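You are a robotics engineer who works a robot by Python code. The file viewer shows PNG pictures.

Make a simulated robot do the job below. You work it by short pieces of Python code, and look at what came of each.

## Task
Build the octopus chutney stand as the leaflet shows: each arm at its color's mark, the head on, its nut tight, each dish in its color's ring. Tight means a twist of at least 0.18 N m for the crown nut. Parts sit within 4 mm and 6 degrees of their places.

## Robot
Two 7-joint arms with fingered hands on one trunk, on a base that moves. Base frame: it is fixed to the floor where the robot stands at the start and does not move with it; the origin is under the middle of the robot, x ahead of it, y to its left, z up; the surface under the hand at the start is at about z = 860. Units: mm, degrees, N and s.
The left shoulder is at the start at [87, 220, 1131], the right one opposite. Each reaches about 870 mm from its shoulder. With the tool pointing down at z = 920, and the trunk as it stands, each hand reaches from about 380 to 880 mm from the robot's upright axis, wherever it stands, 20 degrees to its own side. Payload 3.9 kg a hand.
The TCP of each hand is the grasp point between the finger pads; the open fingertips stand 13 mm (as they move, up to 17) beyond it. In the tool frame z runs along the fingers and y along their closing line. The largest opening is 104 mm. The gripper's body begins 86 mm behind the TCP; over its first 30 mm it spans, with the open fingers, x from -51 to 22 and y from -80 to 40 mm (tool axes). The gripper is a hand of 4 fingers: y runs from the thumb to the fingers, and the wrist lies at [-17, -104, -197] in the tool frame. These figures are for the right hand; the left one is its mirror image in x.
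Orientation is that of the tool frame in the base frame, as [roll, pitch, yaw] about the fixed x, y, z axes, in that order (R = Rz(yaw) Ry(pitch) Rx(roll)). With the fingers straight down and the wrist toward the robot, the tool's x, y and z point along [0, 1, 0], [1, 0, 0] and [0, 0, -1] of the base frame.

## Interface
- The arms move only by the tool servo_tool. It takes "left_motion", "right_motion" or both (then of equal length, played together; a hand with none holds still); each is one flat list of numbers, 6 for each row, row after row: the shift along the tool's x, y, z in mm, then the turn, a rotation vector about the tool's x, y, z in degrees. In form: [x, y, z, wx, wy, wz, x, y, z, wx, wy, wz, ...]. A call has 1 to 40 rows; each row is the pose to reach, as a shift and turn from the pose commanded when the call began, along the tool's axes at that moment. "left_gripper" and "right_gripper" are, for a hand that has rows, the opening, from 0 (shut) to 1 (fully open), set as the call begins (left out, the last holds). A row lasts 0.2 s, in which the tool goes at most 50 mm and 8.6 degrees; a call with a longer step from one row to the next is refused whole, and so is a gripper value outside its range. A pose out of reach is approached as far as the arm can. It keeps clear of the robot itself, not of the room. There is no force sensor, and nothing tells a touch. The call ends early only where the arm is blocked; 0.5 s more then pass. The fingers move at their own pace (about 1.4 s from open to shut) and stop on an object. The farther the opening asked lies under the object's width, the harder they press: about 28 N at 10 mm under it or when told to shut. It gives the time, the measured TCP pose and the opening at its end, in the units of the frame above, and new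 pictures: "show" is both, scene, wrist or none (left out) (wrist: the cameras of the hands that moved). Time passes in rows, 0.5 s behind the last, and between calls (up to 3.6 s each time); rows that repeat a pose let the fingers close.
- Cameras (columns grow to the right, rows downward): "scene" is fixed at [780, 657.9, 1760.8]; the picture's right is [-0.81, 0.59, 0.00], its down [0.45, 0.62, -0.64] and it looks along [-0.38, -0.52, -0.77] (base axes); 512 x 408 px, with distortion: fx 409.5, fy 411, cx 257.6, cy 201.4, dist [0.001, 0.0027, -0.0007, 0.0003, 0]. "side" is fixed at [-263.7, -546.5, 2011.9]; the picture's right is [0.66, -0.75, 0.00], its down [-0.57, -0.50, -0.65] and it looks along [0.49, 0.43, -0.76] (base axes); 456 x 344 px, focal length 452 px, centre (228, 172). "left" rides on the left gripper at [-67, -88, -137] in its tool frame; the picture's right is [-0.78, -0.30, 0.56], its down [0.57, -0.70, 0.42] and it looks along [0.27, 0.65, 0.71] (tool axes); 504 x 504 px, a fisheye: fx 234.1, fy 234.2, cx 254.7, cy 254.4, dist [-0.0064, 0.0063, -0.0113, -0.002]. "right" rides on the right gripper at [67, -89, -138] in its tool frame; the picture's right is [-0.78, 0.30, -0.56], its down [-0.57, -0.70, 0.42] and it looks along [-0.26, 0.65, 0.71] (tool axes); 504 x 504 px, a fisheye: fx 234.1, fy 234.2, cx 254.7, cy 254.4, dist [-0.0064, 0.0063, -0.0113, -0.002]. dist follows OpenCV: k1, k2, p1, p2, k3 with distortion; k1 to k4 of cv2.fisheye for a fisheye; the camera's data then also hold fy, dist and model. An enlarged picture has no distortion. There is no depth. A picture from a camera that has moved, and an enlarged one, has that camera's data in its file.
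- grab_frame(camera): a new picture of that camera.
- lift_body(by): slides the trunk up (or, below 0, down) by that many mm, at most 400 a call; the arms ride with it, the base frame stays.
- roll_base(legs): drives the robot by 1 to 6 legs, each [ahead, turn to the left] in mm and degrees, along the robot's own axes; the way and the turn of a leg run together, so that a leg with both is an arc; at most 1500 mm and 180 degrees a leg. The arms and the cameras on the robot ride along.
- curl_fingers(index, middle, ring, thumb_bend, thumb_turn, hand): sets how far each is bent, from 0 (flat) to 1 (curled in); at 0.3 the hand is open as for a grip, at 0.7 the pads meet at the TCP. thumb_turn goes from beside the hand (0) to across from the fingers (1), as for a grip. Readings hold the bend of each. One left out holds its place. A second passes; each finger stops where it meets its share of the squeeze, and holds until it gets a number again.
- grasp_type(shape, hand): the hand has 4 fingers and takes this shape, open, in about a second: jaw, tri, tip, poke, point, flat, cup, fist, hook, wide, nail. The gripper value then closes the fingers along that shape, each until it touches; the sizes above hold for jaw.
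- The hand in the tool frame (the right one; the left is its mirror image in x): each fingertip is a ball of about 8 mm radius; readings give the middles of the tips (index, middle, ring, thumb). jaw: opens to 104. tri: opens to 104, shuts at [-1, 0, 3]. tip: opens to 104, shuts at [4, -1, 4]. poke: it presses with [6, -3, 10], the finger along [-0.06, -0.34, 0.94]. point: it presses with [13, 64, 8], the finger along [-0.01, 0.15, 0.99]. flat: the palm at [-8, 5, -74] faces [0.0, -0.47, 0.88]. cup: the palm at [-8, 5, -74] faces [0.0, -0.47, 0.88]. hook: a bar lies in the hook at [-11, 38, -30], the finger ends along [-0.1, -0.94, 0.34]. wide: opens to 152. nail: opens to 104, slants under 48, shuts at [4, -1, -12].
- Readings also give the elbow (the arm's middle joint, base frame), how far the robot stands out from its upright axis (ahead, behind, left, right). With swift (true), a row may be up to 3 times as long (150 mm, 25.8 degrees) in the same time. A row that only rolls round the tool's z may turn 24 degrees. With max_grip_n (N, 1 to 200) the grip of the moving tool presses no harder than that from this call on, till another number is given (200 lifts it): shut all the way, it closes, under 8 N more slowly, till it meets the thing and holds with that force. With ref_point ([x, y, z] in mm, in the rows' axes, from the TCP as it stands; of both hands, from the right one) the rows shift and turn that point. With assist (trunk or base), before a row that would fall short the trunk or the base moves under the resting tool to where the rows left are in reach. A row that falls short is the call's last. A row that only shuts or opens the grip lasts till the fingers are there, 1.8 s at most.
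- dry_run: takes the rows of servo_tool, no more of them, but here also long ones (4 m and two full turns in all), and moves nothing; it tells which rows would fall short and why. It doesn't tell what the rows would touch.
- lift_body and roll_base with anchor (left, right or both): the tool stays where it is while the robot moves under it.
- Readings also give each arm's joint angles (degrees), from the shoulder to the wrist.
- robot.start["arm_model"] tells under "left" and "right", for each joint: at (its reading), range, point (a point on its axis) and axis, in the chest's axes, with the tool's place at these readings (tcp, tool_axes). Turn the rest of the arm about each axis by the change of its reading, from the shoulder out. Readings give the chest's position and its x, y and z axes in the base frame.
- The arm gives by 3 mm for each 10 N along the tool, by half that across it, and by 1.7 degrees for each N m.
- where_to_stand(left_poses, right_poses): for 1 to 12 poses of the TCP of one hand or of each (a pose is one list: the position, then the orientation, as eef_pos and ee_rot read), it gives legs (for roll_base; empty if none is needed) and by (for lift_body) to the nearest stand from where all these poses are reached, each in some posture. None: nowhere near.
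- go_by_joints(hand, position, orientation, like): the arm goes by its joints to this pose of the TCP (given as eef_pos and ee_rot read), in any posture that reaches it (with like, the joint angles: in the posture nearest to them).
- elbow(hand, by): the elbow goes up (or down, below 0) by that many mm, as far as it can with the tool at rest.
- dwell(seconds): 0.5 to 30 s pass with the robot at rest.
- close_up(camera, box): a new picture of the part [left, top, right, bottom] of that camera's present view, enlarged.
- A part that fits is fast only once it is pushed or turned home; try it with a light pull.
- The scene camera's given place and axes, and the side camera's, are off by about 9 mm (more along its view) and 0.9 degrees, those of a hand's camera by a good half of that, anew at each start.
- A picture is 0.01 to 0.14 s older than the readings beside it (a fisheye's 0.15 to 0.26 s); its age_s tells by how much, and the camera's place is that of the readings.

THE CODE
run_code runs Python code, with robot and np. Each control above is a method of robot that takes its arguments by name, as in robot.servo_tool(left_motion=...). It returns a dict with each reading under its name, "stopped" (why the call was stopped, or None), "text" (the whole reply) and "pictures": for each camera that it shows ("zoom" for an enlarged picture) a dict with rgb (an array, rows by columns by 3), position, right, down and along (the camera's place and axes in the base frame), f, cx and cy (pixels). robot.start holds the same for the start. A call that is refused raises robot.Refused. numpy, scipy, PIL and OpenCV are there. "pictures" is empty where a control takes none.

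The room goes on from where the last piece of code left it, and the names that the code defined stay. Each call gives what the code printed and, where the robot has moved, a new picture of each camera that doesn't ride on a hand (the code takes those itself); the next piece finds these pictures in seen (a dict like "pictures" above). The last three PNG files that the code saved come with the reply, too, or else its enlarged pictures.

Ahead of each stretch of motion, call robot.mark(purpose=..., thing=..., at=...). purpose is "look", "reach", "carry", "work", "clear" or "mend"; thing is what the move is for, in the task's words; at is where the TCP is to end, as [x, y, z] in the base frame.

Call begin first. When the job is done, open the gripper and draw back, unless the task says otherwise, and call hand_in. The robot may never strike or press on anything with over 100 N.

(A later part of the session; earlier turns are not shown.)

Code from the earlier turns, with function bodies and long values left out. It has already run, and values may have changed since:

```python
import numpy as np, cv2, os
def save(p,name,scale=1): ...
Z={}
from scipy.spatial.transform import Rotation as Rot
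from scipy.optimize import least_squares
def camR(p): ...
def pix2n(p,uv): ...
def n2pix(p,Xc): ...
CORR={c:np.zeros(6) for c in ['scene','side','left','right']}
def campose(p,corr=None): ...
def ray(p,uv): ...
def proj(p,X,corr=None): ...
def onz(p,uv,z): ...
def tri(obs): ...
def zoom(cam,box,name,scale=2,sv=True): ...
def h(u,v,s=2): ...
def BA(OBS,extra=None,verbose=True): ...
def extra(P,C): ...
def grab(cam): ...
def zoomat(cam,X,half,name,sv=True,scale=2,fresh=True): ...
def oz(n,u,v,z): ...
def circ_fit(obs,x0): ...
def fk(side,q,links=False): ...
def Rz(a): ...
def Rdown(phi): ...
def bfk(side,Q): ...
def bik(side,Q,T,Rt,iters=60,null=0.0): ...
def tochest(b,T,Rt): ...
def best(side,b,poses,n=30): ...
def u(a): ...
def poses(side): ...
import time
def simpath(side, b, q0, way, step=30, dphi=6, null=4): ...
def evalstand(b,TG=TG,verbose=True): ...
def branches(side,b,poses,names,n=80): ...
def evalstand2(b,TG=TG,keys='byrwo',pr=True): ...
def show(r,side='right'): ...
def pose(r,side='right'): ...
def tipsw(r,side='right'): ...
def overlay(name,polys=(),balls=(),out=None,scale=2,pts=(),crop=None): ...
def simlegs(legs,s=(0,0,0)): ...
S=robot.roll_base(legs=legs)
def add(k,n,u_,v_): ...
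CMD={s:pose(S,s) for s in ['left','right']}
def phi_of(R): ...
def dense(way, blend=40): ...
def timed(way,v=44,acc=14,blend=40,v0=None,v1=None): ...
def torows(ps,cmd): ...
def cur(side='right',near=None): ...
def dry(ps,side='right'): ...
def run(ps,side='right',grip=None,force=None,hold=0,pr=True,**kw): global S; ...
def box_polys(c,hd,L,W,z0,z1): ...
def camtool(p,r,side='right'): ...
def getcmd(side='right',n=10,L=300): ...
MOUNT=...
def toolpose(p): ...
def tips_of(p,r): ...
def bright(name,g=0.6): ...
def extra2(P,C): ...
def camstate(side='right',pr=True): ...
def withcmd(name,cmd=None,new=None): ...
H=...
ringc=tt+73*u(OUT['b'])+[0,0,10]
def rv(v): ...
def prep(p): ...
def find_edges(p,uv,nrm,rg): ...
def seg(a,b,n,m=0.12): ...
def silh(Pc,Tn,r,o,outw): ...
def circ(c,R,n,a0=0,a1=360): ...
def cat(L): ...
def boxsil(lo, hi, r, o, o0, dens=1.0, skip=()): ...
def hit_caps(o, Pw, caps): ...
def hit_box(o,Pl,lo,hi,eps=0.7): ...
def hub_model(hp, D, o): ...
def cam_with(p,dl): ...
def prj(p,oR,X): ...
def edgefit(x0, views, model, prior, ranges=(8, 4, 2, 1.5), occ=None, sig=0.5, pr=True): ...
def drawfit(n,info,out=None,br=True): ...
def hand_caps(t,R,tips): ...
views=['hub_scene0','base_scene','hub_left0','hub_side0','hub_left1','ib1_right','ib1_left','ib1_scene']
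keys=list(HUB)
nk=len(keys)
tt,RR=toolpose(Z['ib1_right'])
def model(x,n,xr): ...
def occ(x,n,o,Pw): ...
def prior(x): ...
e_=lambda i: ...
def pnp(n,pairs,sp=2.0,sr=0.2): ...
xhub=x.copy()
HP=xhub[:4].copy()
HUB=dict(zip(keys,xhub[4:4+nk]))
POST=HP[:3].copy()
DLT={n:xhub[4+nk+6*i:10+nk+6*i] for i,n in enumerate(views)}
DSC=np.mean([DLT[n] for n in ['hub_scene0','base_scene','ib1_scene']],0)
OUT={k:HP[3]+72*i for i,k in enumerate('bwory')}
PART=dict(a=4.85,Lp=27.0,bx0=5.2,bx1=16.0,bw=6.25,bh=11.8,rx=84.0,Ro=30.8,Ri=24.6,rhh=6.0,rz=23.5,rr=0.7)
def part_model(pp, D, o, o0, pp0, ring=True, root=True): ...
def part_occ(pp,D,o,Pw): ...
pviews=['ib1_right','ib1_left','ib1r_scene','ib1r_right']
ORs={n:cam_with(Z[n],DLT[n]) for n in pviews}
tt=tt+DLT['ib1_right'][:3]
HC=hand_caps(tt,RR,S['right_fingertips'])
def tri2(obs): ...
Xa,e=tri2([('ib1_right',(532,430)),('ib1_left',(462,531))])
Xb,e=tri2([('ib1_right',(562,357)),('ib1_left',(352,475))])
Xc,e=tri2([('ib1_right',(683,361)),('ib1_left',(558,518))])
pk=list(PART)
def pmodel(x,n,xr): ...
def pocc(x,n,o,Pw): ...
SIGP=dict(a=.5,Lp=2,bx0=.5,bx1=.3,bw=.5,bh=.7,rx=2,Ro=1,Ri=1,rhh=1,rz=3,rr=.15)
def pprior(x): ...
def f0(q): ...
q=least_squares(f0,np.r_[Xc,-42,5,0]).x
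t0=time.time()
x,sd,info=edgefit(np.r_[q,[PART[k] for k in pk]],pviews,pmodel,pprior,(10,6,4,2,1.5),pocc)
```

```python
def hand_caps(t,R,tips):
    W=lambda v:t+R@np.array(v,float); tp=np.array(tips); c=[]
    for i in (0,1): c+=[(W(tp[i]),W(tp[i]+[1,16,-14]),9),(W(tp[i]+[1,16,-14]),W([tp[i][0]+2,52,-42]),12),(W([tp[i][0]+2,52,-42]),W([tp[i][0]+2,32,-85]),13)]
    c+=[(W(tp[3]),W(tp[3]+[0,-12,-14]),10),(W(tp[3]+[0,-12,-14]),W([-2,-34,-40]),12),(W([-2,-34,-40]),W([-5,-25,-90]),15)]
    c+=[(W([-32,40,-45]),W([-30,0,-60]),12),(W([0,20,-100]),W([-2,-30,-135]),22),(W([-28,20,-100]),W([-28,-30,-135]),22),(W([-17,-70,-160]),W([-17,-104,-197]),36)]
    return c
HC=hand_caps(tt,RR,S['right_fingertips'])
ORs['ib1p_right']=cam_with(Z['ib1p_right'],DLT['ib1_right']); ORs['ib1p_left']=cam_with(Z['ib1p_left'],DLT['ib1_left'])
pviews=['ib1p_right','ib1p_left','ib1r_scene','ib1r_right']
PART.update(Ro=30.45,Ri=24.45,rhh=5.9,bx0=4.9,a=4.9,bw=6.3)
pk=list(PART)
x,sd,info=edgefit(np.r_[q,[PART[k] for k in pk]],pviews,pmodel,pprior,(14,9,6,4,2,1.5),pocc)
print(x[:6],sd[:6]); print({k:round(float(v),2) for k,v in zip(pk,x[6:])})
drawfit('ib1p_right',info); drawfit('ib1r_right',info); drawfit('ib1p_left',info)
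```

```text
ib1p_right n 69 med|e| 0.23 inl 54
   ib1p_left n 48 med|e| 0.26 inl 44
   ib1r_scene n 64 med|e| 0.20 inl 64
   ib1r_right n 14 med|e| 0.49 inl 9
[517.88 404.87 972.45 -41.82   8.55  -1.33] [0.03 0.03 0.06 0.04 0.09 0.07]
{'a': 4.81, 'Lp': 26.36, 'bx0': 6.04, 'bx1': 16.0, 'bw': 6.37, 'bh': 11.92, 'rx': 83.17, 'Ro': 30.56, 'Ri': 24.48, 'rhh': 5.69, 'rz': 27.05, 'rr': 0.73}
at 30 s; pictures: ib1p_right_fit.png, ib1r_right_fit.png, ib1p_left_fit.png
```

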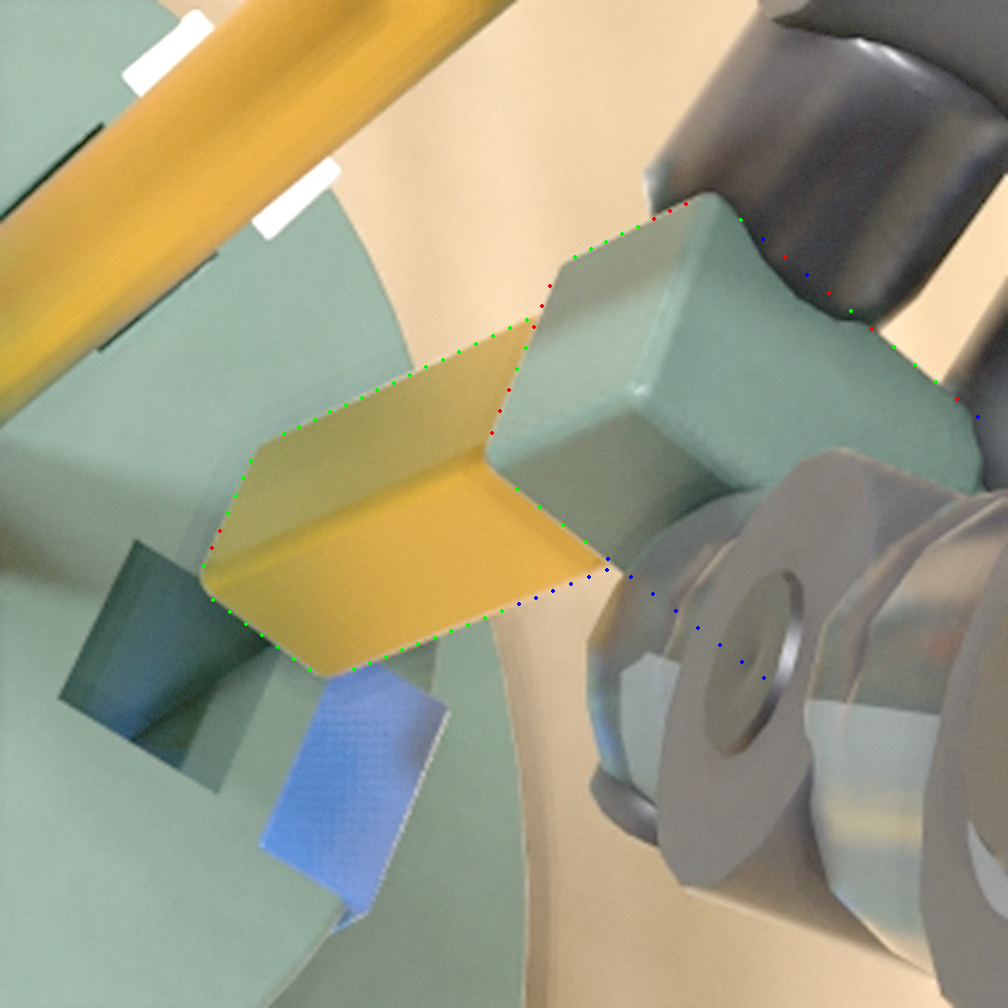

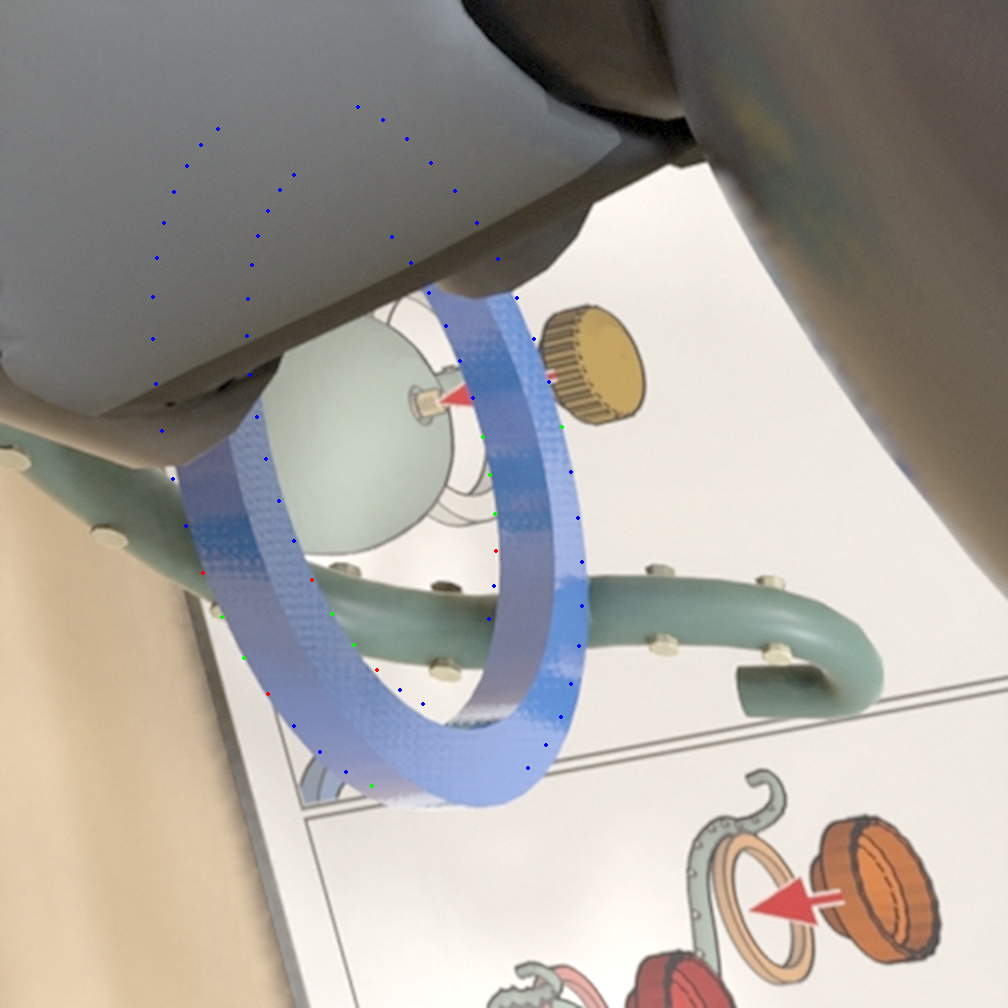

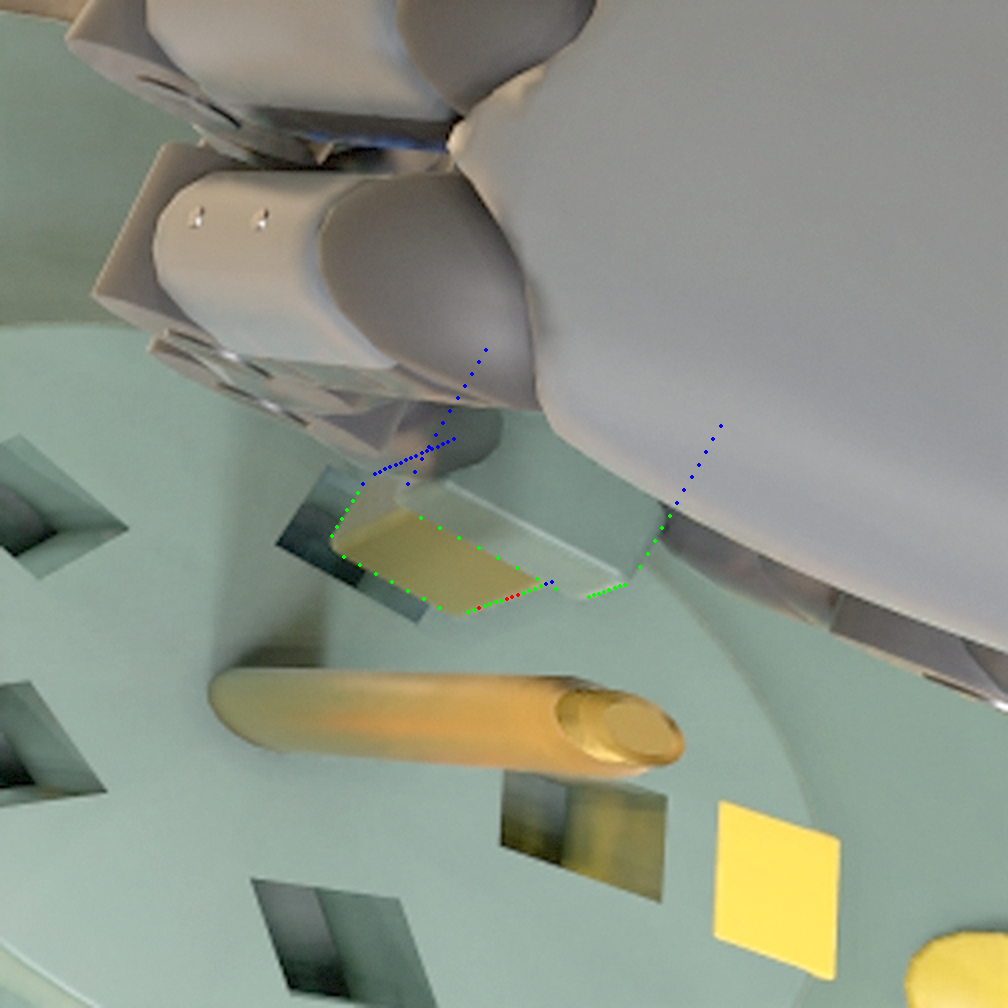

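```python
PART=dict(a=4.9,ay=4.9,tap=0.0,Lp=26.5,bx0=5.5,bx1=16.0,bw=6.3,bh=11.9,rx=83.5,Ro=30.45,Ri=24.45,rhh=5.9,rz=25.5,rr=0.7,rb=0.9)
SIGP=dict(a=.5,ay=.5,tap=.5,Lp=2,bx0=1,bx1=.3,bw=.5,bh=.7,rx=2,Ro=.3,Ri=.3,rhh=.3,rz=3,rr=.15,rb=.15)
pk=list(PART)
def part_model(pp,D,o,o0,pp0,ring=True,root=True):
    Rf=lambda q:Rz(q[3])@rv([q[5],q[4],0]); R=Rf(pp); ol=R.T@(o-pp[:3]); ol0=Rf(pp0).T@(o0-pp0[:3]); L=[]
    if root:
        for Pl,Tl in boxsil([-D['a'],-D['ay'],-D['Lp']],[D['a'],D['ay'],0],D['rr'],ol,ol0,(7,7,16),skip=[(2,1)]):
            Pl=Pl.copy(); Pl[:,:2]*=(1+D['tap']/5*Pl[:,2:3]/26.5); L.append((Pl,Tl))
        L+=boxsil([-D['bx0'],-D['bw'],0],[D['bx1'],D['bw'],D['bh']],D['rb'],ol,ol0,(12,8,8),skip=[(0,1),(2,1)])
    if ring:
        c=np.array([D['rx'],0,D['rz']]); az=np.degrees(np.arctan2(ol0[1],ol0[0]-84))
        L+=[circ(c,D['Ro'],30,az+85,az+280),circ(c-[0,0,D['rhh']],D['Ro'],24,az-75,az+80),circ(c,D['Ri'],20,az-65,az+70),circ(c-[0,0,D['rhh']],D['Ri'],14,az+130,az+235)]
    Pl,Tl=cat(L); return Pl@R.T+pp[:3],Tl@R.T
def part_occ(pp,D,o,Pw):
    R=Rz(pp[3])@rv([pp[5],pp[4],0]); ol=R.T@(o-pp[:3]); Pl=(Pw-pp[:3])@R
    m=hit_box(ol,Pl,[-D['bx0'],-D['bw'],0],[D['bx1'],D['bw'],D['bh']],1.5)&(Pl[:,2]<-0.3)
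    m|=(Pl[:,0]>D['rx']+20)&(np.abs(Pl[:,1])<7)
    return m
def pocc(x,n,o,Pw):
    m=part_occ(x[:6],dict(zip(pk,x[6:])),o,Pw)
    if n.endswith('r_right'):
        Pt=(Pw-tt)@RR; ot=RR.T@(o-tt); return m|hit_caps(ot,Pt,[([0,-10,2],[-2,-30,-35],9),([-2,-30,-35],[-5,-22,-90],13)])
    return m|hit_caps(o,Pw,[(a,b,r-1.5) for a,b,r in HC]+[(POST,POST+[0,0,102],4.5)])
x,sd,info=edgefit(np.r_[x[:6],[PART[k] for k in pk]],pviews,pmodel,pprior,(12,9,6,4,2,1.5),pocc)
print(x[:6],sd[:6]); print({k:round(float(v),2) for k,v in zip(pk,x[6:])})
drawfit('ib1p_right',info); drawfit('ib1r_right',info)
```

```text
ib1p_right n 62 med|e| 0.24 inl 48
   ib1p_left n 44 med|e| 0.25 inl 40
   ib1r_scene n 81 med|e| 0.13 inl 80
   ib1r_right n 24 med|e| 0.58 inl 13
[518.04 404.88 972.47 -41.95   8.8   -1.61] [0.03 0.03 0.06 0.03 0.09 0.06]
{'a': 4.87, 'ay': 4.82, 'tap': 0.03, 'Lp': 26.48, 'bx0': 6.13, 'bx1': 16.0, 'bw': 6.55, 'bh': 11.9, 'rx': 82.89, 'Ro': 30.44, 'Ri': 24.52, 'rhh': 6.04, 'rz': 27.62, 'rr': 0.79, 'rb': 0.92}
at 30 s; pictures: ib1p_right_fit.png, ib1r_right_fit.png
```

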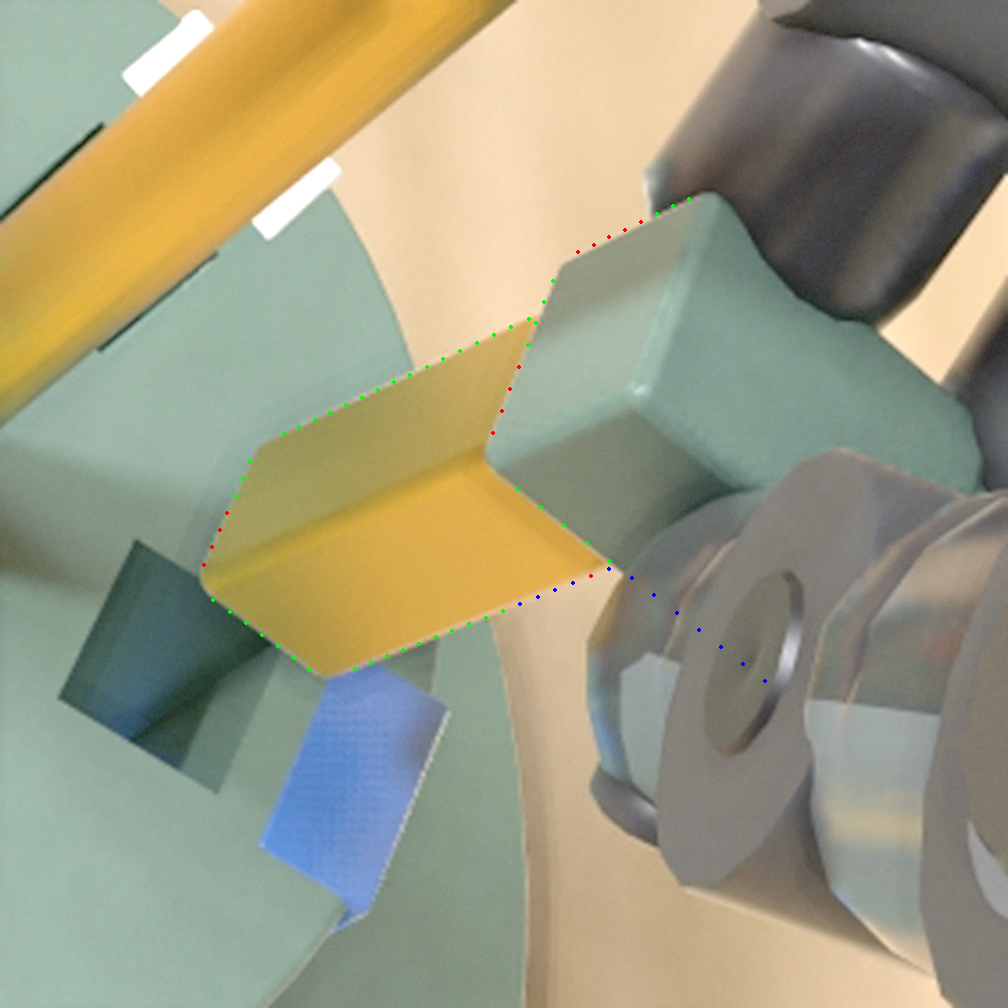

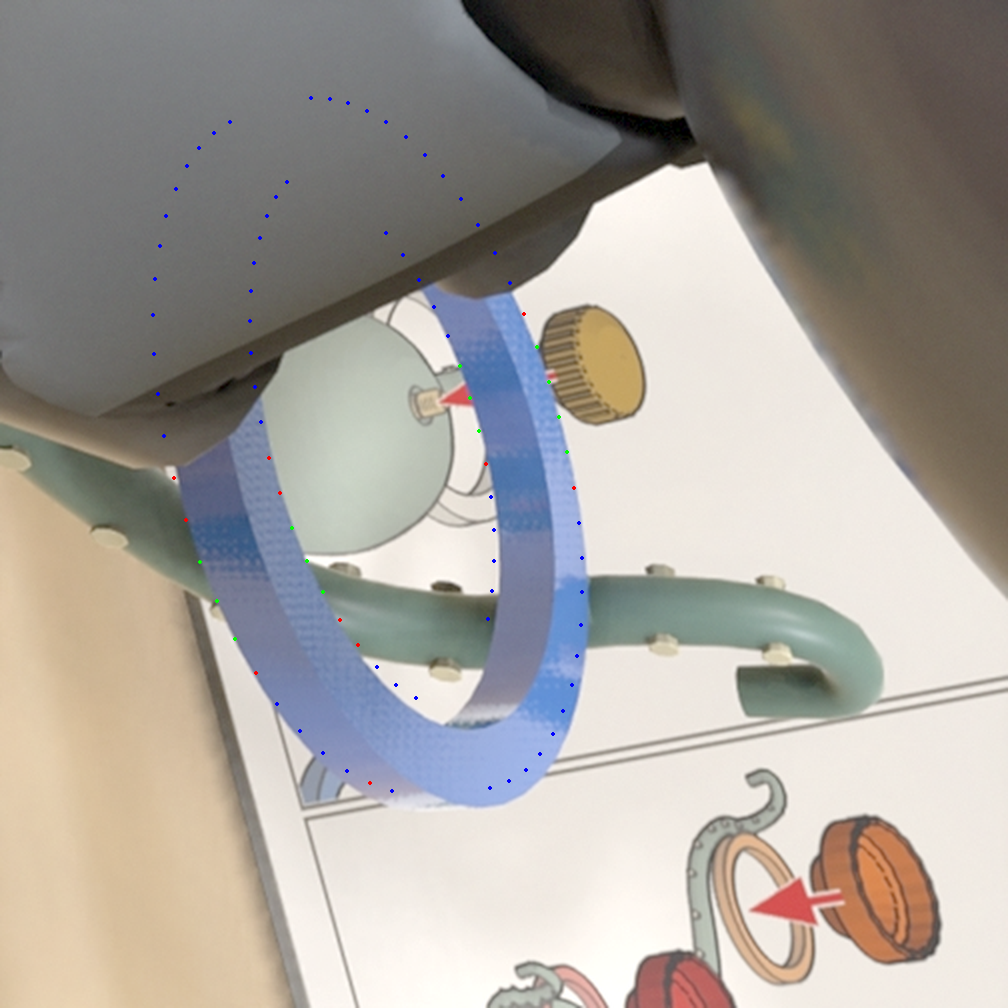

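```python
r=robot.grab_frame(camera='right'); print({k:v for k,v in r.items() if k not in('pictures',)}, r['pictures']['right']['position'], r['pictures']['right']['age_s'])
for n in ['ib1_right','ib1r_right','ib1p_right','ib1_left','ib1p_left']: print(n,Z[n]['position'],(Z[n]['along']*1000),Z[n]['f'],Z[n]['cx'],Z[n]['cy'])
zoomat('right',H+[0,0,12],52,'ib1b_right',sv=False); print(Z['ib1b_right']['f'],Z['ib1b_right']['cx'],Z['ib1b_right']['cy'])
a=Z['ib1_right']['rgb'].astype(float); b=Z['ib1b_right']['rgb'].astype(float)
save(np.clip(128+3*(b*a.mean()/b.mean()-a),0,255).astype(np.uint8),'diff.png',2)
```

```text
{'stopped': None, 'text': 'taken', 'taken': ''} [ 412.1  373.1 1117. ] 0.219
ib1_right [ 412.1  373.1 1117. ] [ 654.1  323.4 -683.8] 996.3 443.6 -1.8
ib1r_right [ 412.1  373.1 1117. ] [ 654.1  323.4 -683.8] 1066.0 -128.4 -186.2
ib1p_right [ 412.1  373.1 1117. ] [ 654.1  323.4 -683.8] 1880.1 437.9 -118.1
ib1_left [ 507.7  583.1 1604.8] [ 495.1  494.8 -714.2] 1518.4 -1707.0 -632.3
ib1p_left [ 507.7  583.1 1604.8] [ 495.1  494.8 -714.2] 1880.1 -2166.3 -804.4
996.3 443.6 -1.8
at 30 s; pictures: diff.png
```

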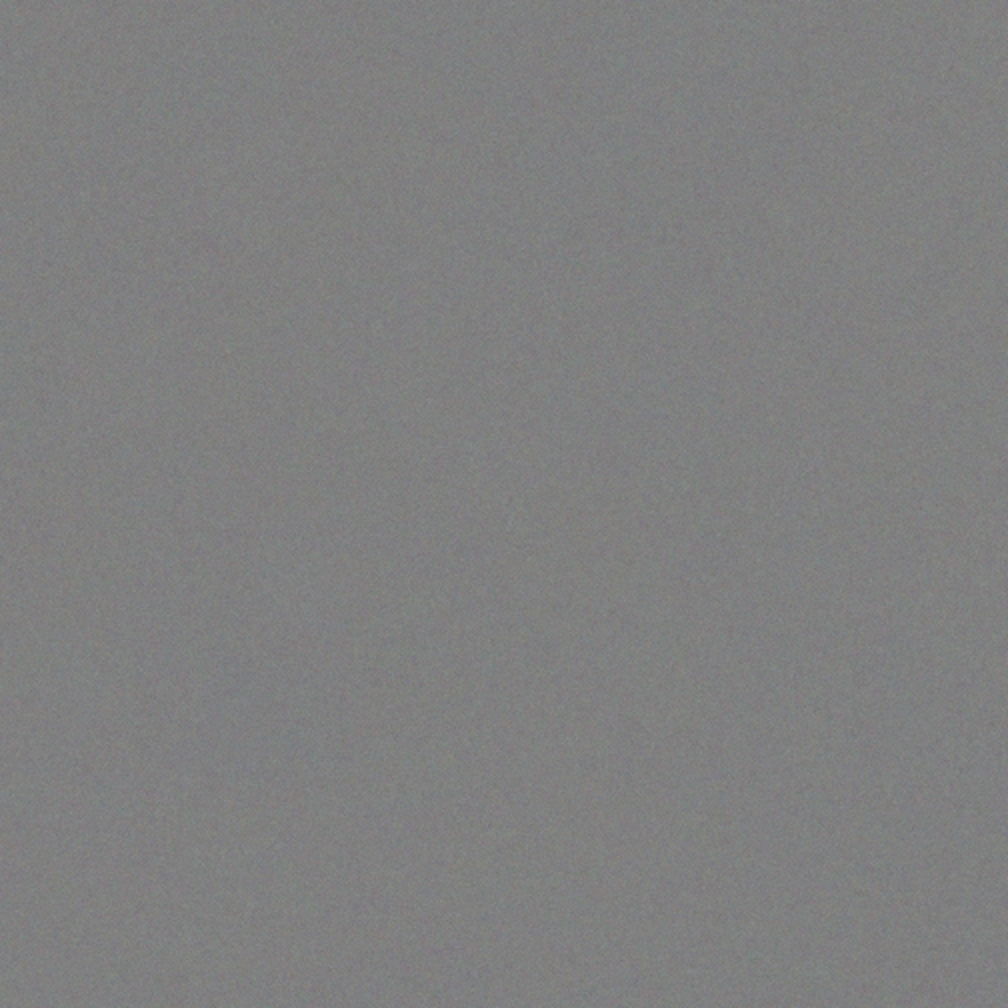

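```python
ORs0=dict(ORs)
def pmodel(x,n,xr):
    oR=ORs[n]
    if 'scene' in n: oR=(oR[0]+x[-3:],oR[1])
    return (oR,)+part_model(x[:6],dict(zip(pk,x[6:])),oR[0],oR[0],xr[:6],ring='r_' in n,root='r_' not in n)
def pprior(x): return np.r_[[(x[6+i]-PART[k])/SIGP[k] for i,k in enumerate(pk)],x[-3:]/1.5]
x1,sd,info=edgefit(np.r_[x[:3],-43,8,-1,[PART[k] for k in pk],0,0,0],['ib1p_right','ib1p_left','ib1r_right'],pmodel,pprior,(14,12,9,6,4,2,1.5),pocc)
print(x1[:6],sd[:6]); print({k:round(float(v),2) for k,v in zip(pk,x1[6:])})
x1,sd,info=edgefit(x1,pviews,pmodel,pprior,(9,6,4,2,1.5),pocc)
print(x1[:6],sd[:6],x1[-3:]); print({k:round(float(v),2) for k,v in zip(pk,x1[6:])})
drawfit('ib1p_right',info); drawfit('ib1r_right',info)
```

```text
ib1p_right n 64 med|e| 0.24 inl 51
   ib1p_left n 44 med|e| 0.18 inl 41
   ib1r_right n 43 med|e| 0.18 inl 40
[518.02 404.9  972.48 -42.86   8.7   -1.77] [0.04 0.03 0.06 0.23 0.13 0.09]
{'a': 4.88, 'ay': 4.77, 'tap': -0.03, 'Lp': 26.49, 'bx0': 6.12, 'bx1': 16.0, 'bw': 6.57, 'bh': 11.9, 'rx': 83.88, 'Ro': 30.2, 'Ri': 24.2, 'rhh': 5.93, 'rz': 27.59, 'rr': 0.82, 'rb': 0.92}
   ib1p_right n 60 med|e| 0.24 inl 49
   ib1p_left n 44 med|e| 0.20 inl 42
   ib1r_scene n 79 med|e| 0.08 inl 78
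   ib1r_right n 43 med|e| 0.12 inl 42
[518.11 404.87 972.46 -42.73   8.98  -1.87] [0.03 0.02 0.06 0.18 0.08 0.08] [ 0.02 -1.44 -0.07]
{'a': 4.89, 'ay': 4.81, 'tap': 0.01, 'Lp': 26.47, 'bx0': 6.2, 'bx1': 16.0, 'bw': 6.62, 'bh': 11.9, 'rx': 83.73, 'Ro': 30.43, 'Ri': 24.5, 'rhh': 6.0, 'rz': 27.94, 'rr': 0.84, 'rb': 0.94}
at 30 s; pictures: ib1p_right_fit.png, ib1r_right_fit.png
```

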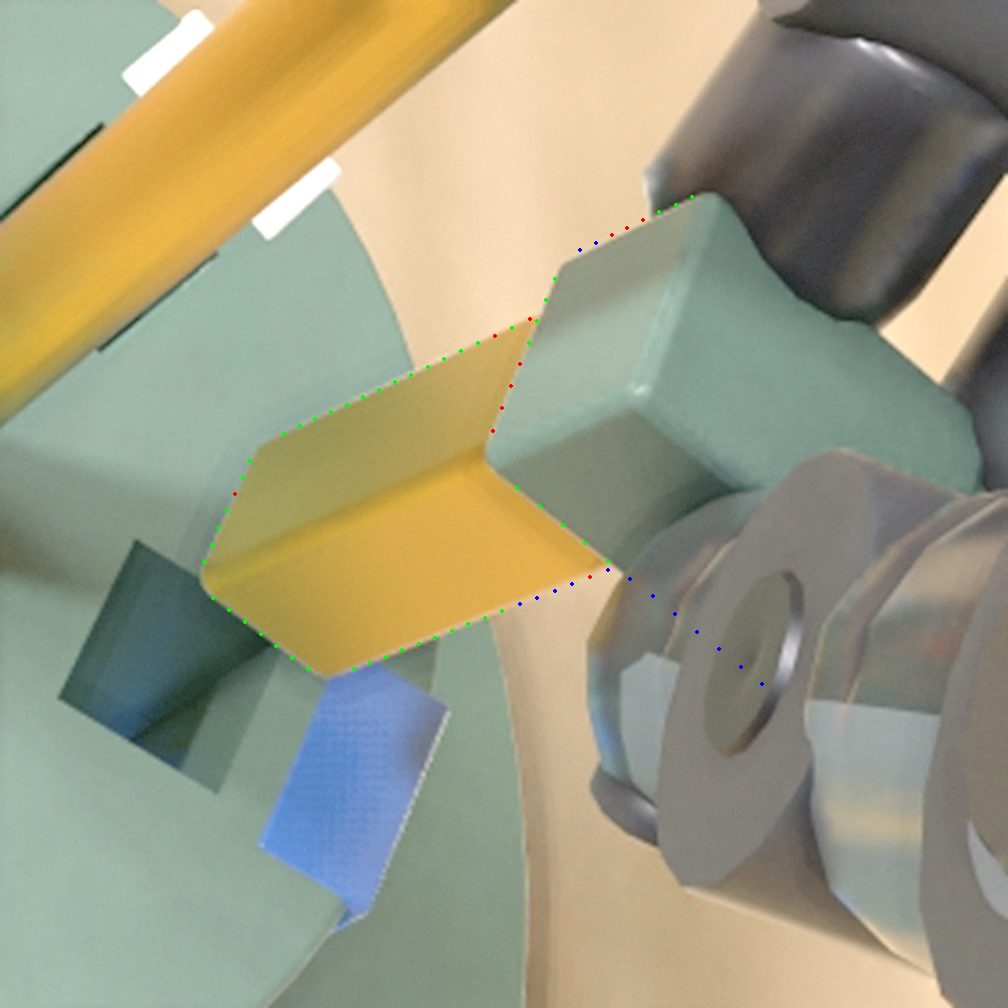

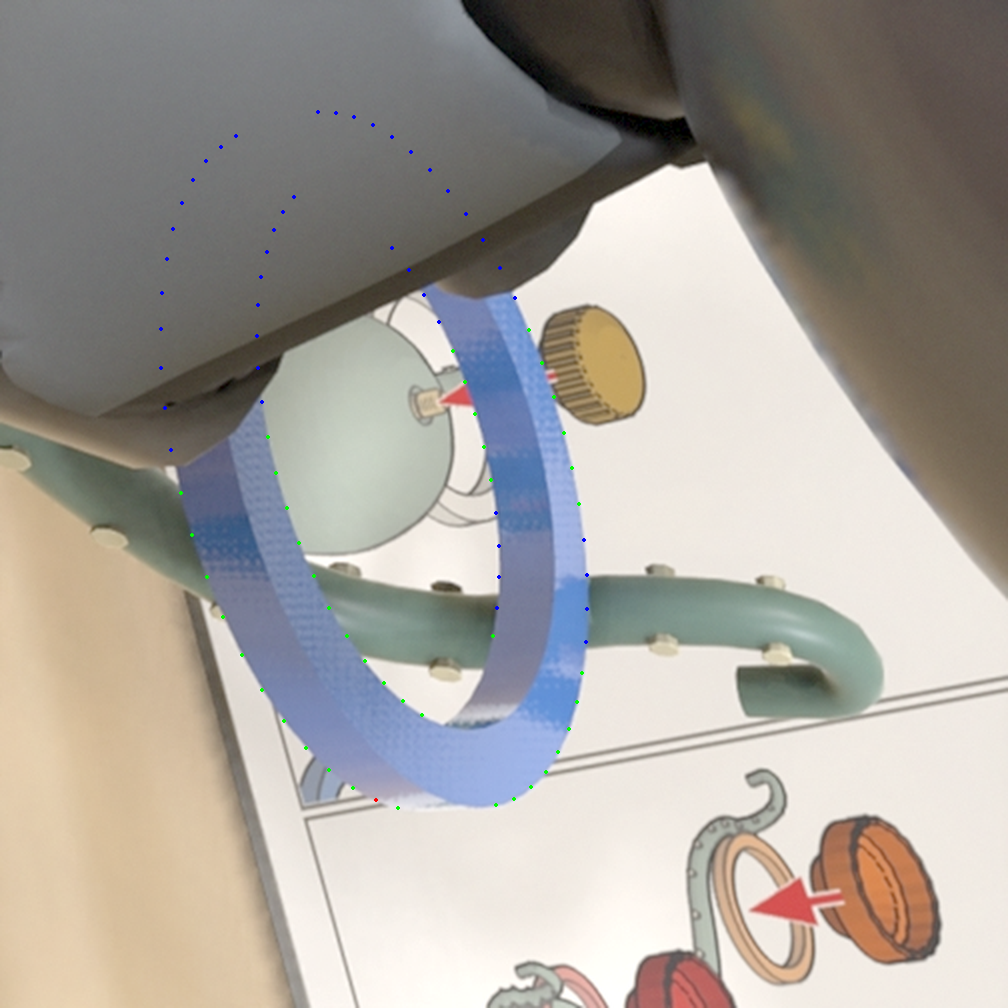

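```python
PART.update({k:float(v) for k,v in zip(pk,x1[6:])}); PART.update(a=4.87,ay=4.87,tap=0,rr=0.8)
RZ=dict(b=PART['rz']); 
for k,zz in dict(y=932.24,o=965.42,w=954.03,r=920.05).items(): RZ[k]=RZ['b']+zz-941.55
def Rpart(q): return Rz(q[3])@rv([q[5],q[4],0])
def tool_from_cam(cam,oR):
    c=CORR[cam]; Rn=oR[1]@rv(c[3:]).T; pn=oR[0]-Rn@c[:3]; m,Rm=MOUNT[cam]; R=Rn@Rm.T; return pn-R@m,R
def hole(k): return HP[:3]+HUB['rh']*u(HP[3]+72*'bwory'.index(k))
def hout(k): return HP[3]+72*'bwory'.index(k)-(360 if k=='y' else 0)
tT,RT=tool_from_cam('right',ORs['ib1_right'])
INH=(RT.T@(x1[:3]-tT),RT.T@Rpart(x1)); print('in hand',INH[0])
def tool_for(k,height,pitch=0,roll=0,dx=0,dy=0,inh=None):
    inh=inh or INH; Rp=Rpart([0,0,0,hout(k),pitch,roll]); tip=hole(k)+[0,0,height]+dx*u(hout(k))+dy*u(hout(k)+90)
    O=tip+Rp@[0,0,PART['Lp']]; R=Rp@inh[1].T; return O-R@inh[0],R
def wp(tR,near):
    t,R=tR; f=phi_of(R); f+=360*round((near-f)/360); return (t,f,np.degrees(Rot.from_matrix(Rdown(f).T@R).as_rotvec()))
_HM={}
def hub_static():
    if 'P' not in _HM:
        Pm,Tm=hub_model([0,0,0,0],HUB,np.array([100,0,100.])); _HM['P']=Pm[:-28]; _HM['T']=Tm[:-28]
    return _HM['P'],_HM['T']
def hub_fast(hp,o):
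    Pm,Tm=hub_static(); R=Rz(hp[3]); c=np.array(hp[:3]); Pc,Tn=seg(c+[0,0,6],c+[0,0,88],14,0); side=np.cross([0,0,1],c-o)
    return cat([(Pm@R.T+c,Tm@R.T),silh(Pc,Tn,HUB['rp'],o,side),silh(Pc,Tn,HUB['rp'],o,-side)])
PLACED=[]
def placed_caps():
    c=[]
    for k in PLACED: c.append((hole(k)+[0,0,5],hole(k)+[0,0,6]+50*u(hout(k)),10))
    return c
def fit_hubcam(n,caps,d0=None,ranges=(14,8,4,2,1.5),sp=2.0,pr=True):
    def model(x,n,xr):
        oR=cam_with(Z[n],x); return (oR,)+hub_fast(HP,oR[0])
    def occ(x,n,o,Pw):
        onpost=np.hypot(*(Pw-HP[:3]).T[:2])<6
        return (hit_caps(o,Pw,[(HP[:3],HP[:3]+[0,0,102],5.0)])&~onpost)|hit_caps(o,Pw,caps+placed_caps())
    x,sd,info=edgefit(np.zeros(6) if d0 is None else d0,[n],model,lambda x:np.r_[x[:3]/sp,x[3:]/0.2],ranges,occ,pr=pr)
    return x,sd,info
def measure(k,tag,left=True,draw=True,pitch0=None):
    global INH,ORs,tt,RR,HC,INFO,PQ
    pr_=grab('right'); tt,RR=toolpose(pr_); tc,Rc=CMD['right']
    O=tt+RR@INH[0]; Rp=RR@INH[1]; tip=O-Rp@[0,0,PART['Lp']]
    zoomat('right',(HP[:3]+hole(k))/2+[0,0,8],54,tag+'_right',sv=False,fresh=False)
    zoomat('right',O-Rp@[0,0,9],24,tag+'p_right',sv=False,fresh=False)
    zoomat('right',O+Rp@[84,0,RZ[k]-3],44,tag+'r_right',sv=False,fresh=False)
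    HC=hand_caps(tt,RR,S['right_fingertips']); caps=HC+[(tip,O+Rp@[0,0,6],8.5),(O+Rp@[0,0,6],O+Rp@[60,0,6],9)]
    dR,sd,info=fit_hubcam(tag+'_right',caps); INFO=dict(info)
    ORs={tag+s+'_right':cam_with(Z[tag+s+'_right'],dR) for s in ('p','r')}; pv=list(ORs)
    tt,RR=tool_from_cam('right',ORs[tag+'p_right']); HC=hand_caps(tt,RR,S['right_fingertips'])
    print('  right cam delta',dR,'| tool-cmd',tt-tc,np.degrees(Rot.from_matrix(RR@Rc.T).as_rotvec()))
    if left:
        zoomat('left',HP[:3]+[0,0,15],left if left is not True else 11,tag+'p_left',sv=False)
        dL,sd,info=fit_hubcam(tag+'p_left',caps,ranges=(8,4,2,1.5)); ORs[tag+'p_left']=cam_with(Z[tag+'p_left'],dL); pv.append(tag+'p_left'); print('  left cam delta',dL)
    O=tt+RR@INH[0]; Rp=RR@INH[1]; yaw=np.degrees(np.arctan2(Rp[1,0],Rp[0,0])); yaw+=360*round((hout(k)-yaw)/360); w=np.degrees(Rot.from_matrix(Rz(-yaw)@Rp).as_rotvec())
    q0=np.r_[O,yaw,w[1],w[0],RZ[k]]
    if pitch0 is not None: q0[4]+=pitch0
    def model(x,n,xr):
        oR=ORs[n]; return (oR,)+part_model(x[:6],dict(PART,rz=x[6]),oR[0],oR[0],xr[:6],ring='r_' in n,root='r_' not in n)
    def occ(x,n,o,Pw):
        m=part_occ(x[:6],PART,o,Pw)|(Pw[:,2]<HP[2]+0.3)&(np.linalg.norm(Pw-HP[:3],axis=1)<40)
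        if n.endswith('r_right'):
            return m|hit_caps(RR.T@(o-tt),(Pw-tt)@RR,[([0,-10,2],[-2,-30,-35],9),([-2,-30,-35],[-5,-22,-90],13)])
        return m|hit_caps(o,Pw,[(a,b,r-1.5) for a,b,r in HC]+[(HP[:3],HP[:3]+[0,0,102],4.5)]+[(a,b,r-2) for a,b,r in placed_caps()])
    x,sd,info=edgefit(q0,pv,model,lambda x:np.r_[(x[:3]-O)/3,(x[6]-RZ[k])/RZS.get(k,1.0)],(14,9,6,4,2,1.5),occ); INFO.update(info)
    PQ=x; Rp=Rpart(x); tip=x[:3]-Rp@[0,0,PART['Lp']]; e=Rz(-hout(k))@(tip-hole(k)); old=INH
    INH=(RR.T@(x[:3]-tt),RR.T@Rp)
    print('  TIP rel hole (out,side,up)',e,' yaw err %.2f pitch %.2f roll %.2f rz %.1f'%(x[3]-hout(k),x[4],x[5],x[6]),'sd',sd[:6])
    print('  O rel hole',Rz(-hout(k))@(x[:3]-hole(k)),'in hand',INH[0],'change',INH[0]-old[0],np.degrees(Rot.from_matrix(old[1].T@INH[1]).as_rotvec()))
    if draw:
        drawfit(tag+'_right',INFO); drawfit(tag+'p_right',INFO); drawfit(tag+('p_left' if left else 'r_right'),INFO)
    return e
RZS=dict(b=0.3)
tg=tool_for('b',4.0,pitch=1.5); print(wp(tg,47))
robot.mark(purpose='carry',thing='blue arm',at=[float(v) for v in tool_for('b',-26.5)[0]])
run(timed([cur(near=47),wp(tg,47)],v=12,acc=4),hold=2)
measure('b','ib2')
```

```text
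in hand [ 9.74  2.42 11.88]
(array([519.3 , 397.62, 974.15]), np.float64(47.96862077481683), array([-4.32, -7.52,  0.28]))
t 31.5 stop None pos [520.0, 396.7, 975.0] rot [175.8, 7.6, 137.5] w 8.7
  q [-7.9, 18.6, -51.5, 110.4, -21.5, -57.8, 31.4] chest [129.4, 256.4, 1441.0] base [131.0, 254.6, 22.7]
  tips [[7.9, 13.0, 2.4], [-11.1, 11.1, 3.4], [-30.5, -3.9, -65.1], [0.0, -11.1, 1.9]] bend [0.67, 0.68, 1.0, 0.68, 1.0]
  err [ 0.7  -0.92  0.85] [-0.19  0.04  0.08]
   ib2_right n 140 med|e| 0.10 inl 137
  right cam delta [-2.08 -1.07  1.14  0.15 -0.23 -0.01] | tool-cmd [-0.91 -1.79  1.34] [-0.2  -0.09  0.11]
   ib2p_left n 146 med|e| 0.11 inl 142
  left cam delta [-1.21 -1.13 -1.08  0.03 -0.17 -0.12]
   ib2p_right n 59 med|e| 0.28 inl 39
   ib2r_right n 42 med|e| 0.16 inl 41
   ib2p_left n 23 med|e| 0.60 inl 13
  TIP rel hole (out,side,up) [ 0.35 -2.09  5.22]  yaw err 0.84 pitch 2.00 roll 0.02 rz 28.0 sd [0.04 0.02 0.05 0.04 0.04 0.06]
  O rel hole [ 1.27 -2.09 31.67] in hand [ 9.75  2.3  11.96] change [ 0.01 -0.12  0.08] [0.08 0.71 0.73]
at 31 s; pictures: scene, side, ib2_right_fit.png, ib2p_right_fit.png, ib2p_left_fit.png
```

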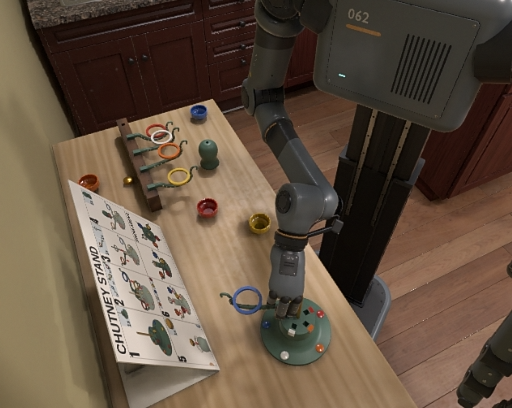

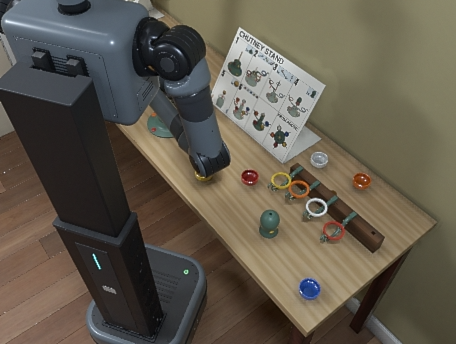

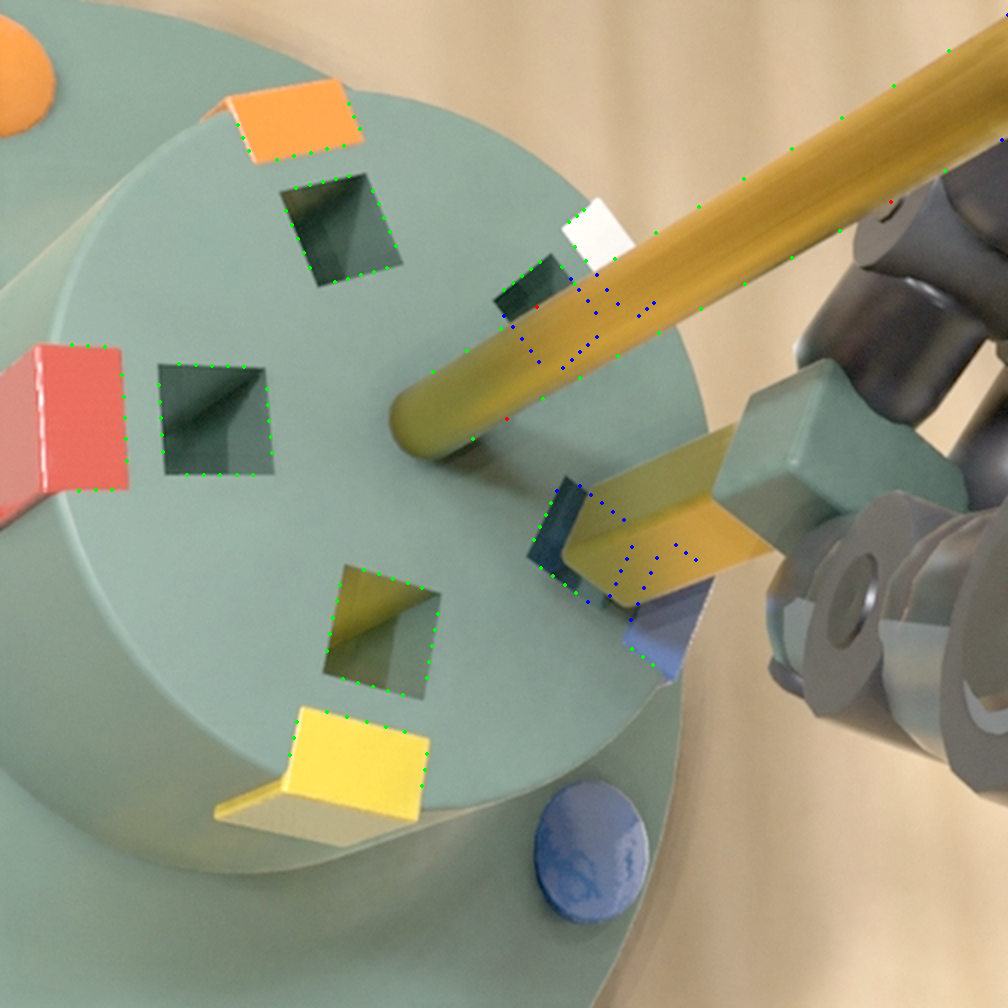

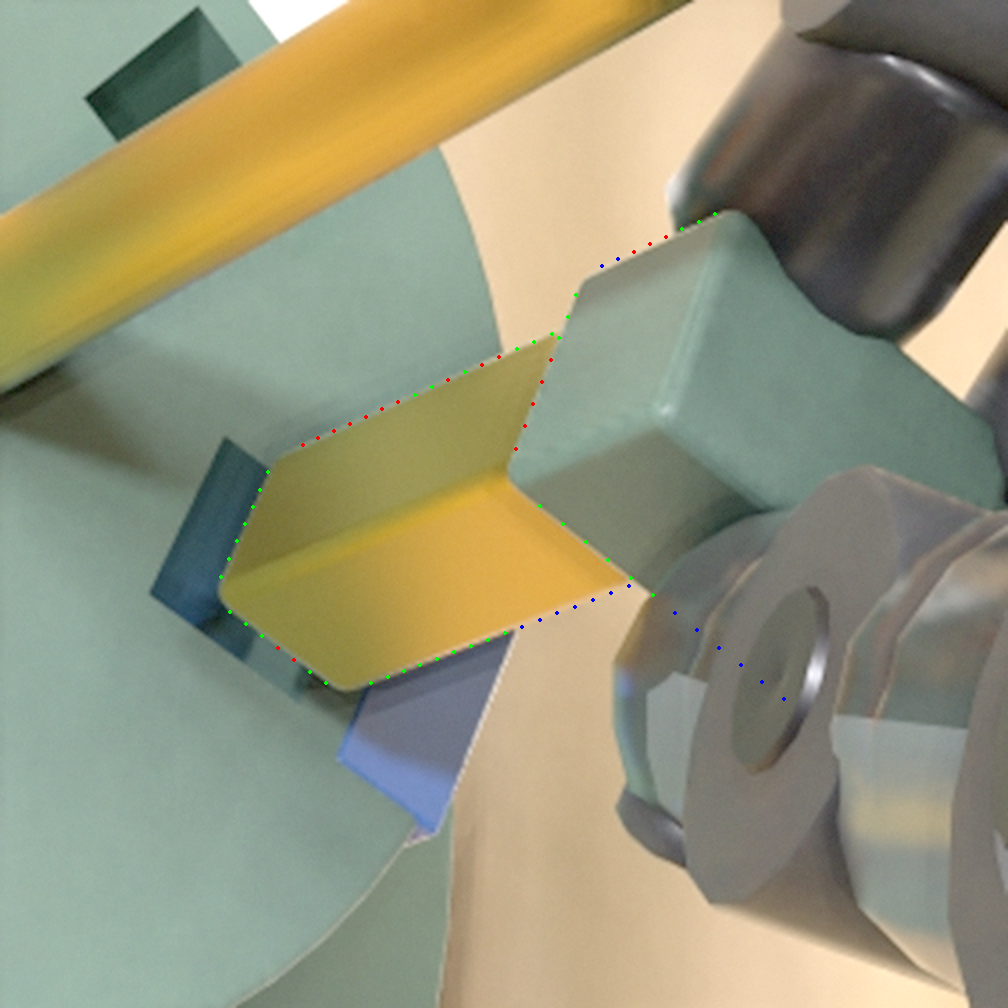

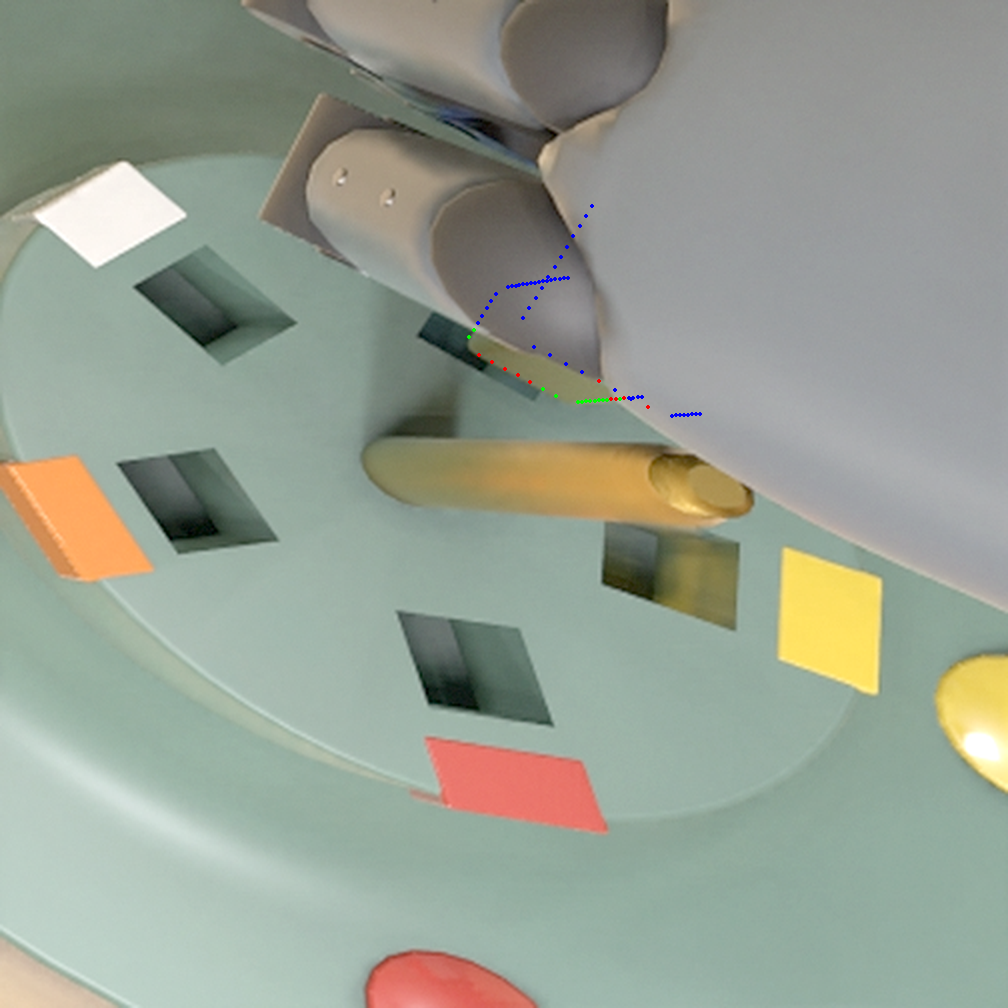

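```python
def rel_target(k,height,pitch=0,roll=0,dx=0,dy=0):
    # commanded pose that moves the measured tool pose to the wanted one
    tg,Rg=tool_for(k,height,pitch,roll,dx,dy); tc,Rc=CMD['right']
    return tc+(tg-tt),(Rg@RR.T)@Rc
print('post top in tool',RR.T@(HP[:3]+[0,0,103]-tt))
tg=rel_target('b',1.5,pitch=2.0,dx=0.35)
run(timed([cur(near=47),wp(tg,47)],v=3,acc=3),hold=1)
measure('b','ib3',left=False)
print('post top in tool',RR.T@(HP[:3]+[0,0,103]-tt))
```

```text
post top in tool [ 23.24   9.87 -61.48]
t 32.6 stop None pos [522.3, 399.6, 970.9] rot [175.9, 7.5, 136.6] w 8.7
  q [-7.8, 17.7, -51.4, 109.0, -22.3, -57.6, 32.4] chest [129.3, 256.4, 1441.0] base [131.0, 254.6, 22.7]
  tips [[7.9, 13.0, 2.4], [-11.1, 11.1, 3.4], [-30.5, -3.9, -65.1], [0.0, -11.1, 1.9]] bend [0.67, 0.68, 1.0, 0.68, 1.0]
  err [1.7  0.49 0.48] [-0.17  0.17  0.01]
   ib3_right n 146 med|e| 0.12 inl 142
  right cam delta [-4.16 -0.82  1.7   0.06 -0.11 -0.01] | tool-cmd [-1.69 -1.01  0.76] [-0.1   0.06 -0.04]
   ib3p_right n 63 med|e| 0.28 inl 50
   ib3r_right n 42 med|e| 0.09 inl 41
  TIP rel hole (out,side,up) [-0.49  0.58  0.12]  yaw err -0.45 pitch 2.14 roll -0.14 rz 28.3 sd [0.15 0.04 0.19 0.08 0.05 0.06]
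  O rel hole [ 0.49  0.64 26.57] in hand [ 9.51  2.81 12.86] change [-0.24  0.51  0.9 ] [-0.1  -0.04 -0.3 ]
post top in tool [ 21.77   7.57 -65.72]
at 33 s; pictures: scene, side, ib3_right_fit.png, ib3p_right_fit.png, ib3r_right_fit.png
```

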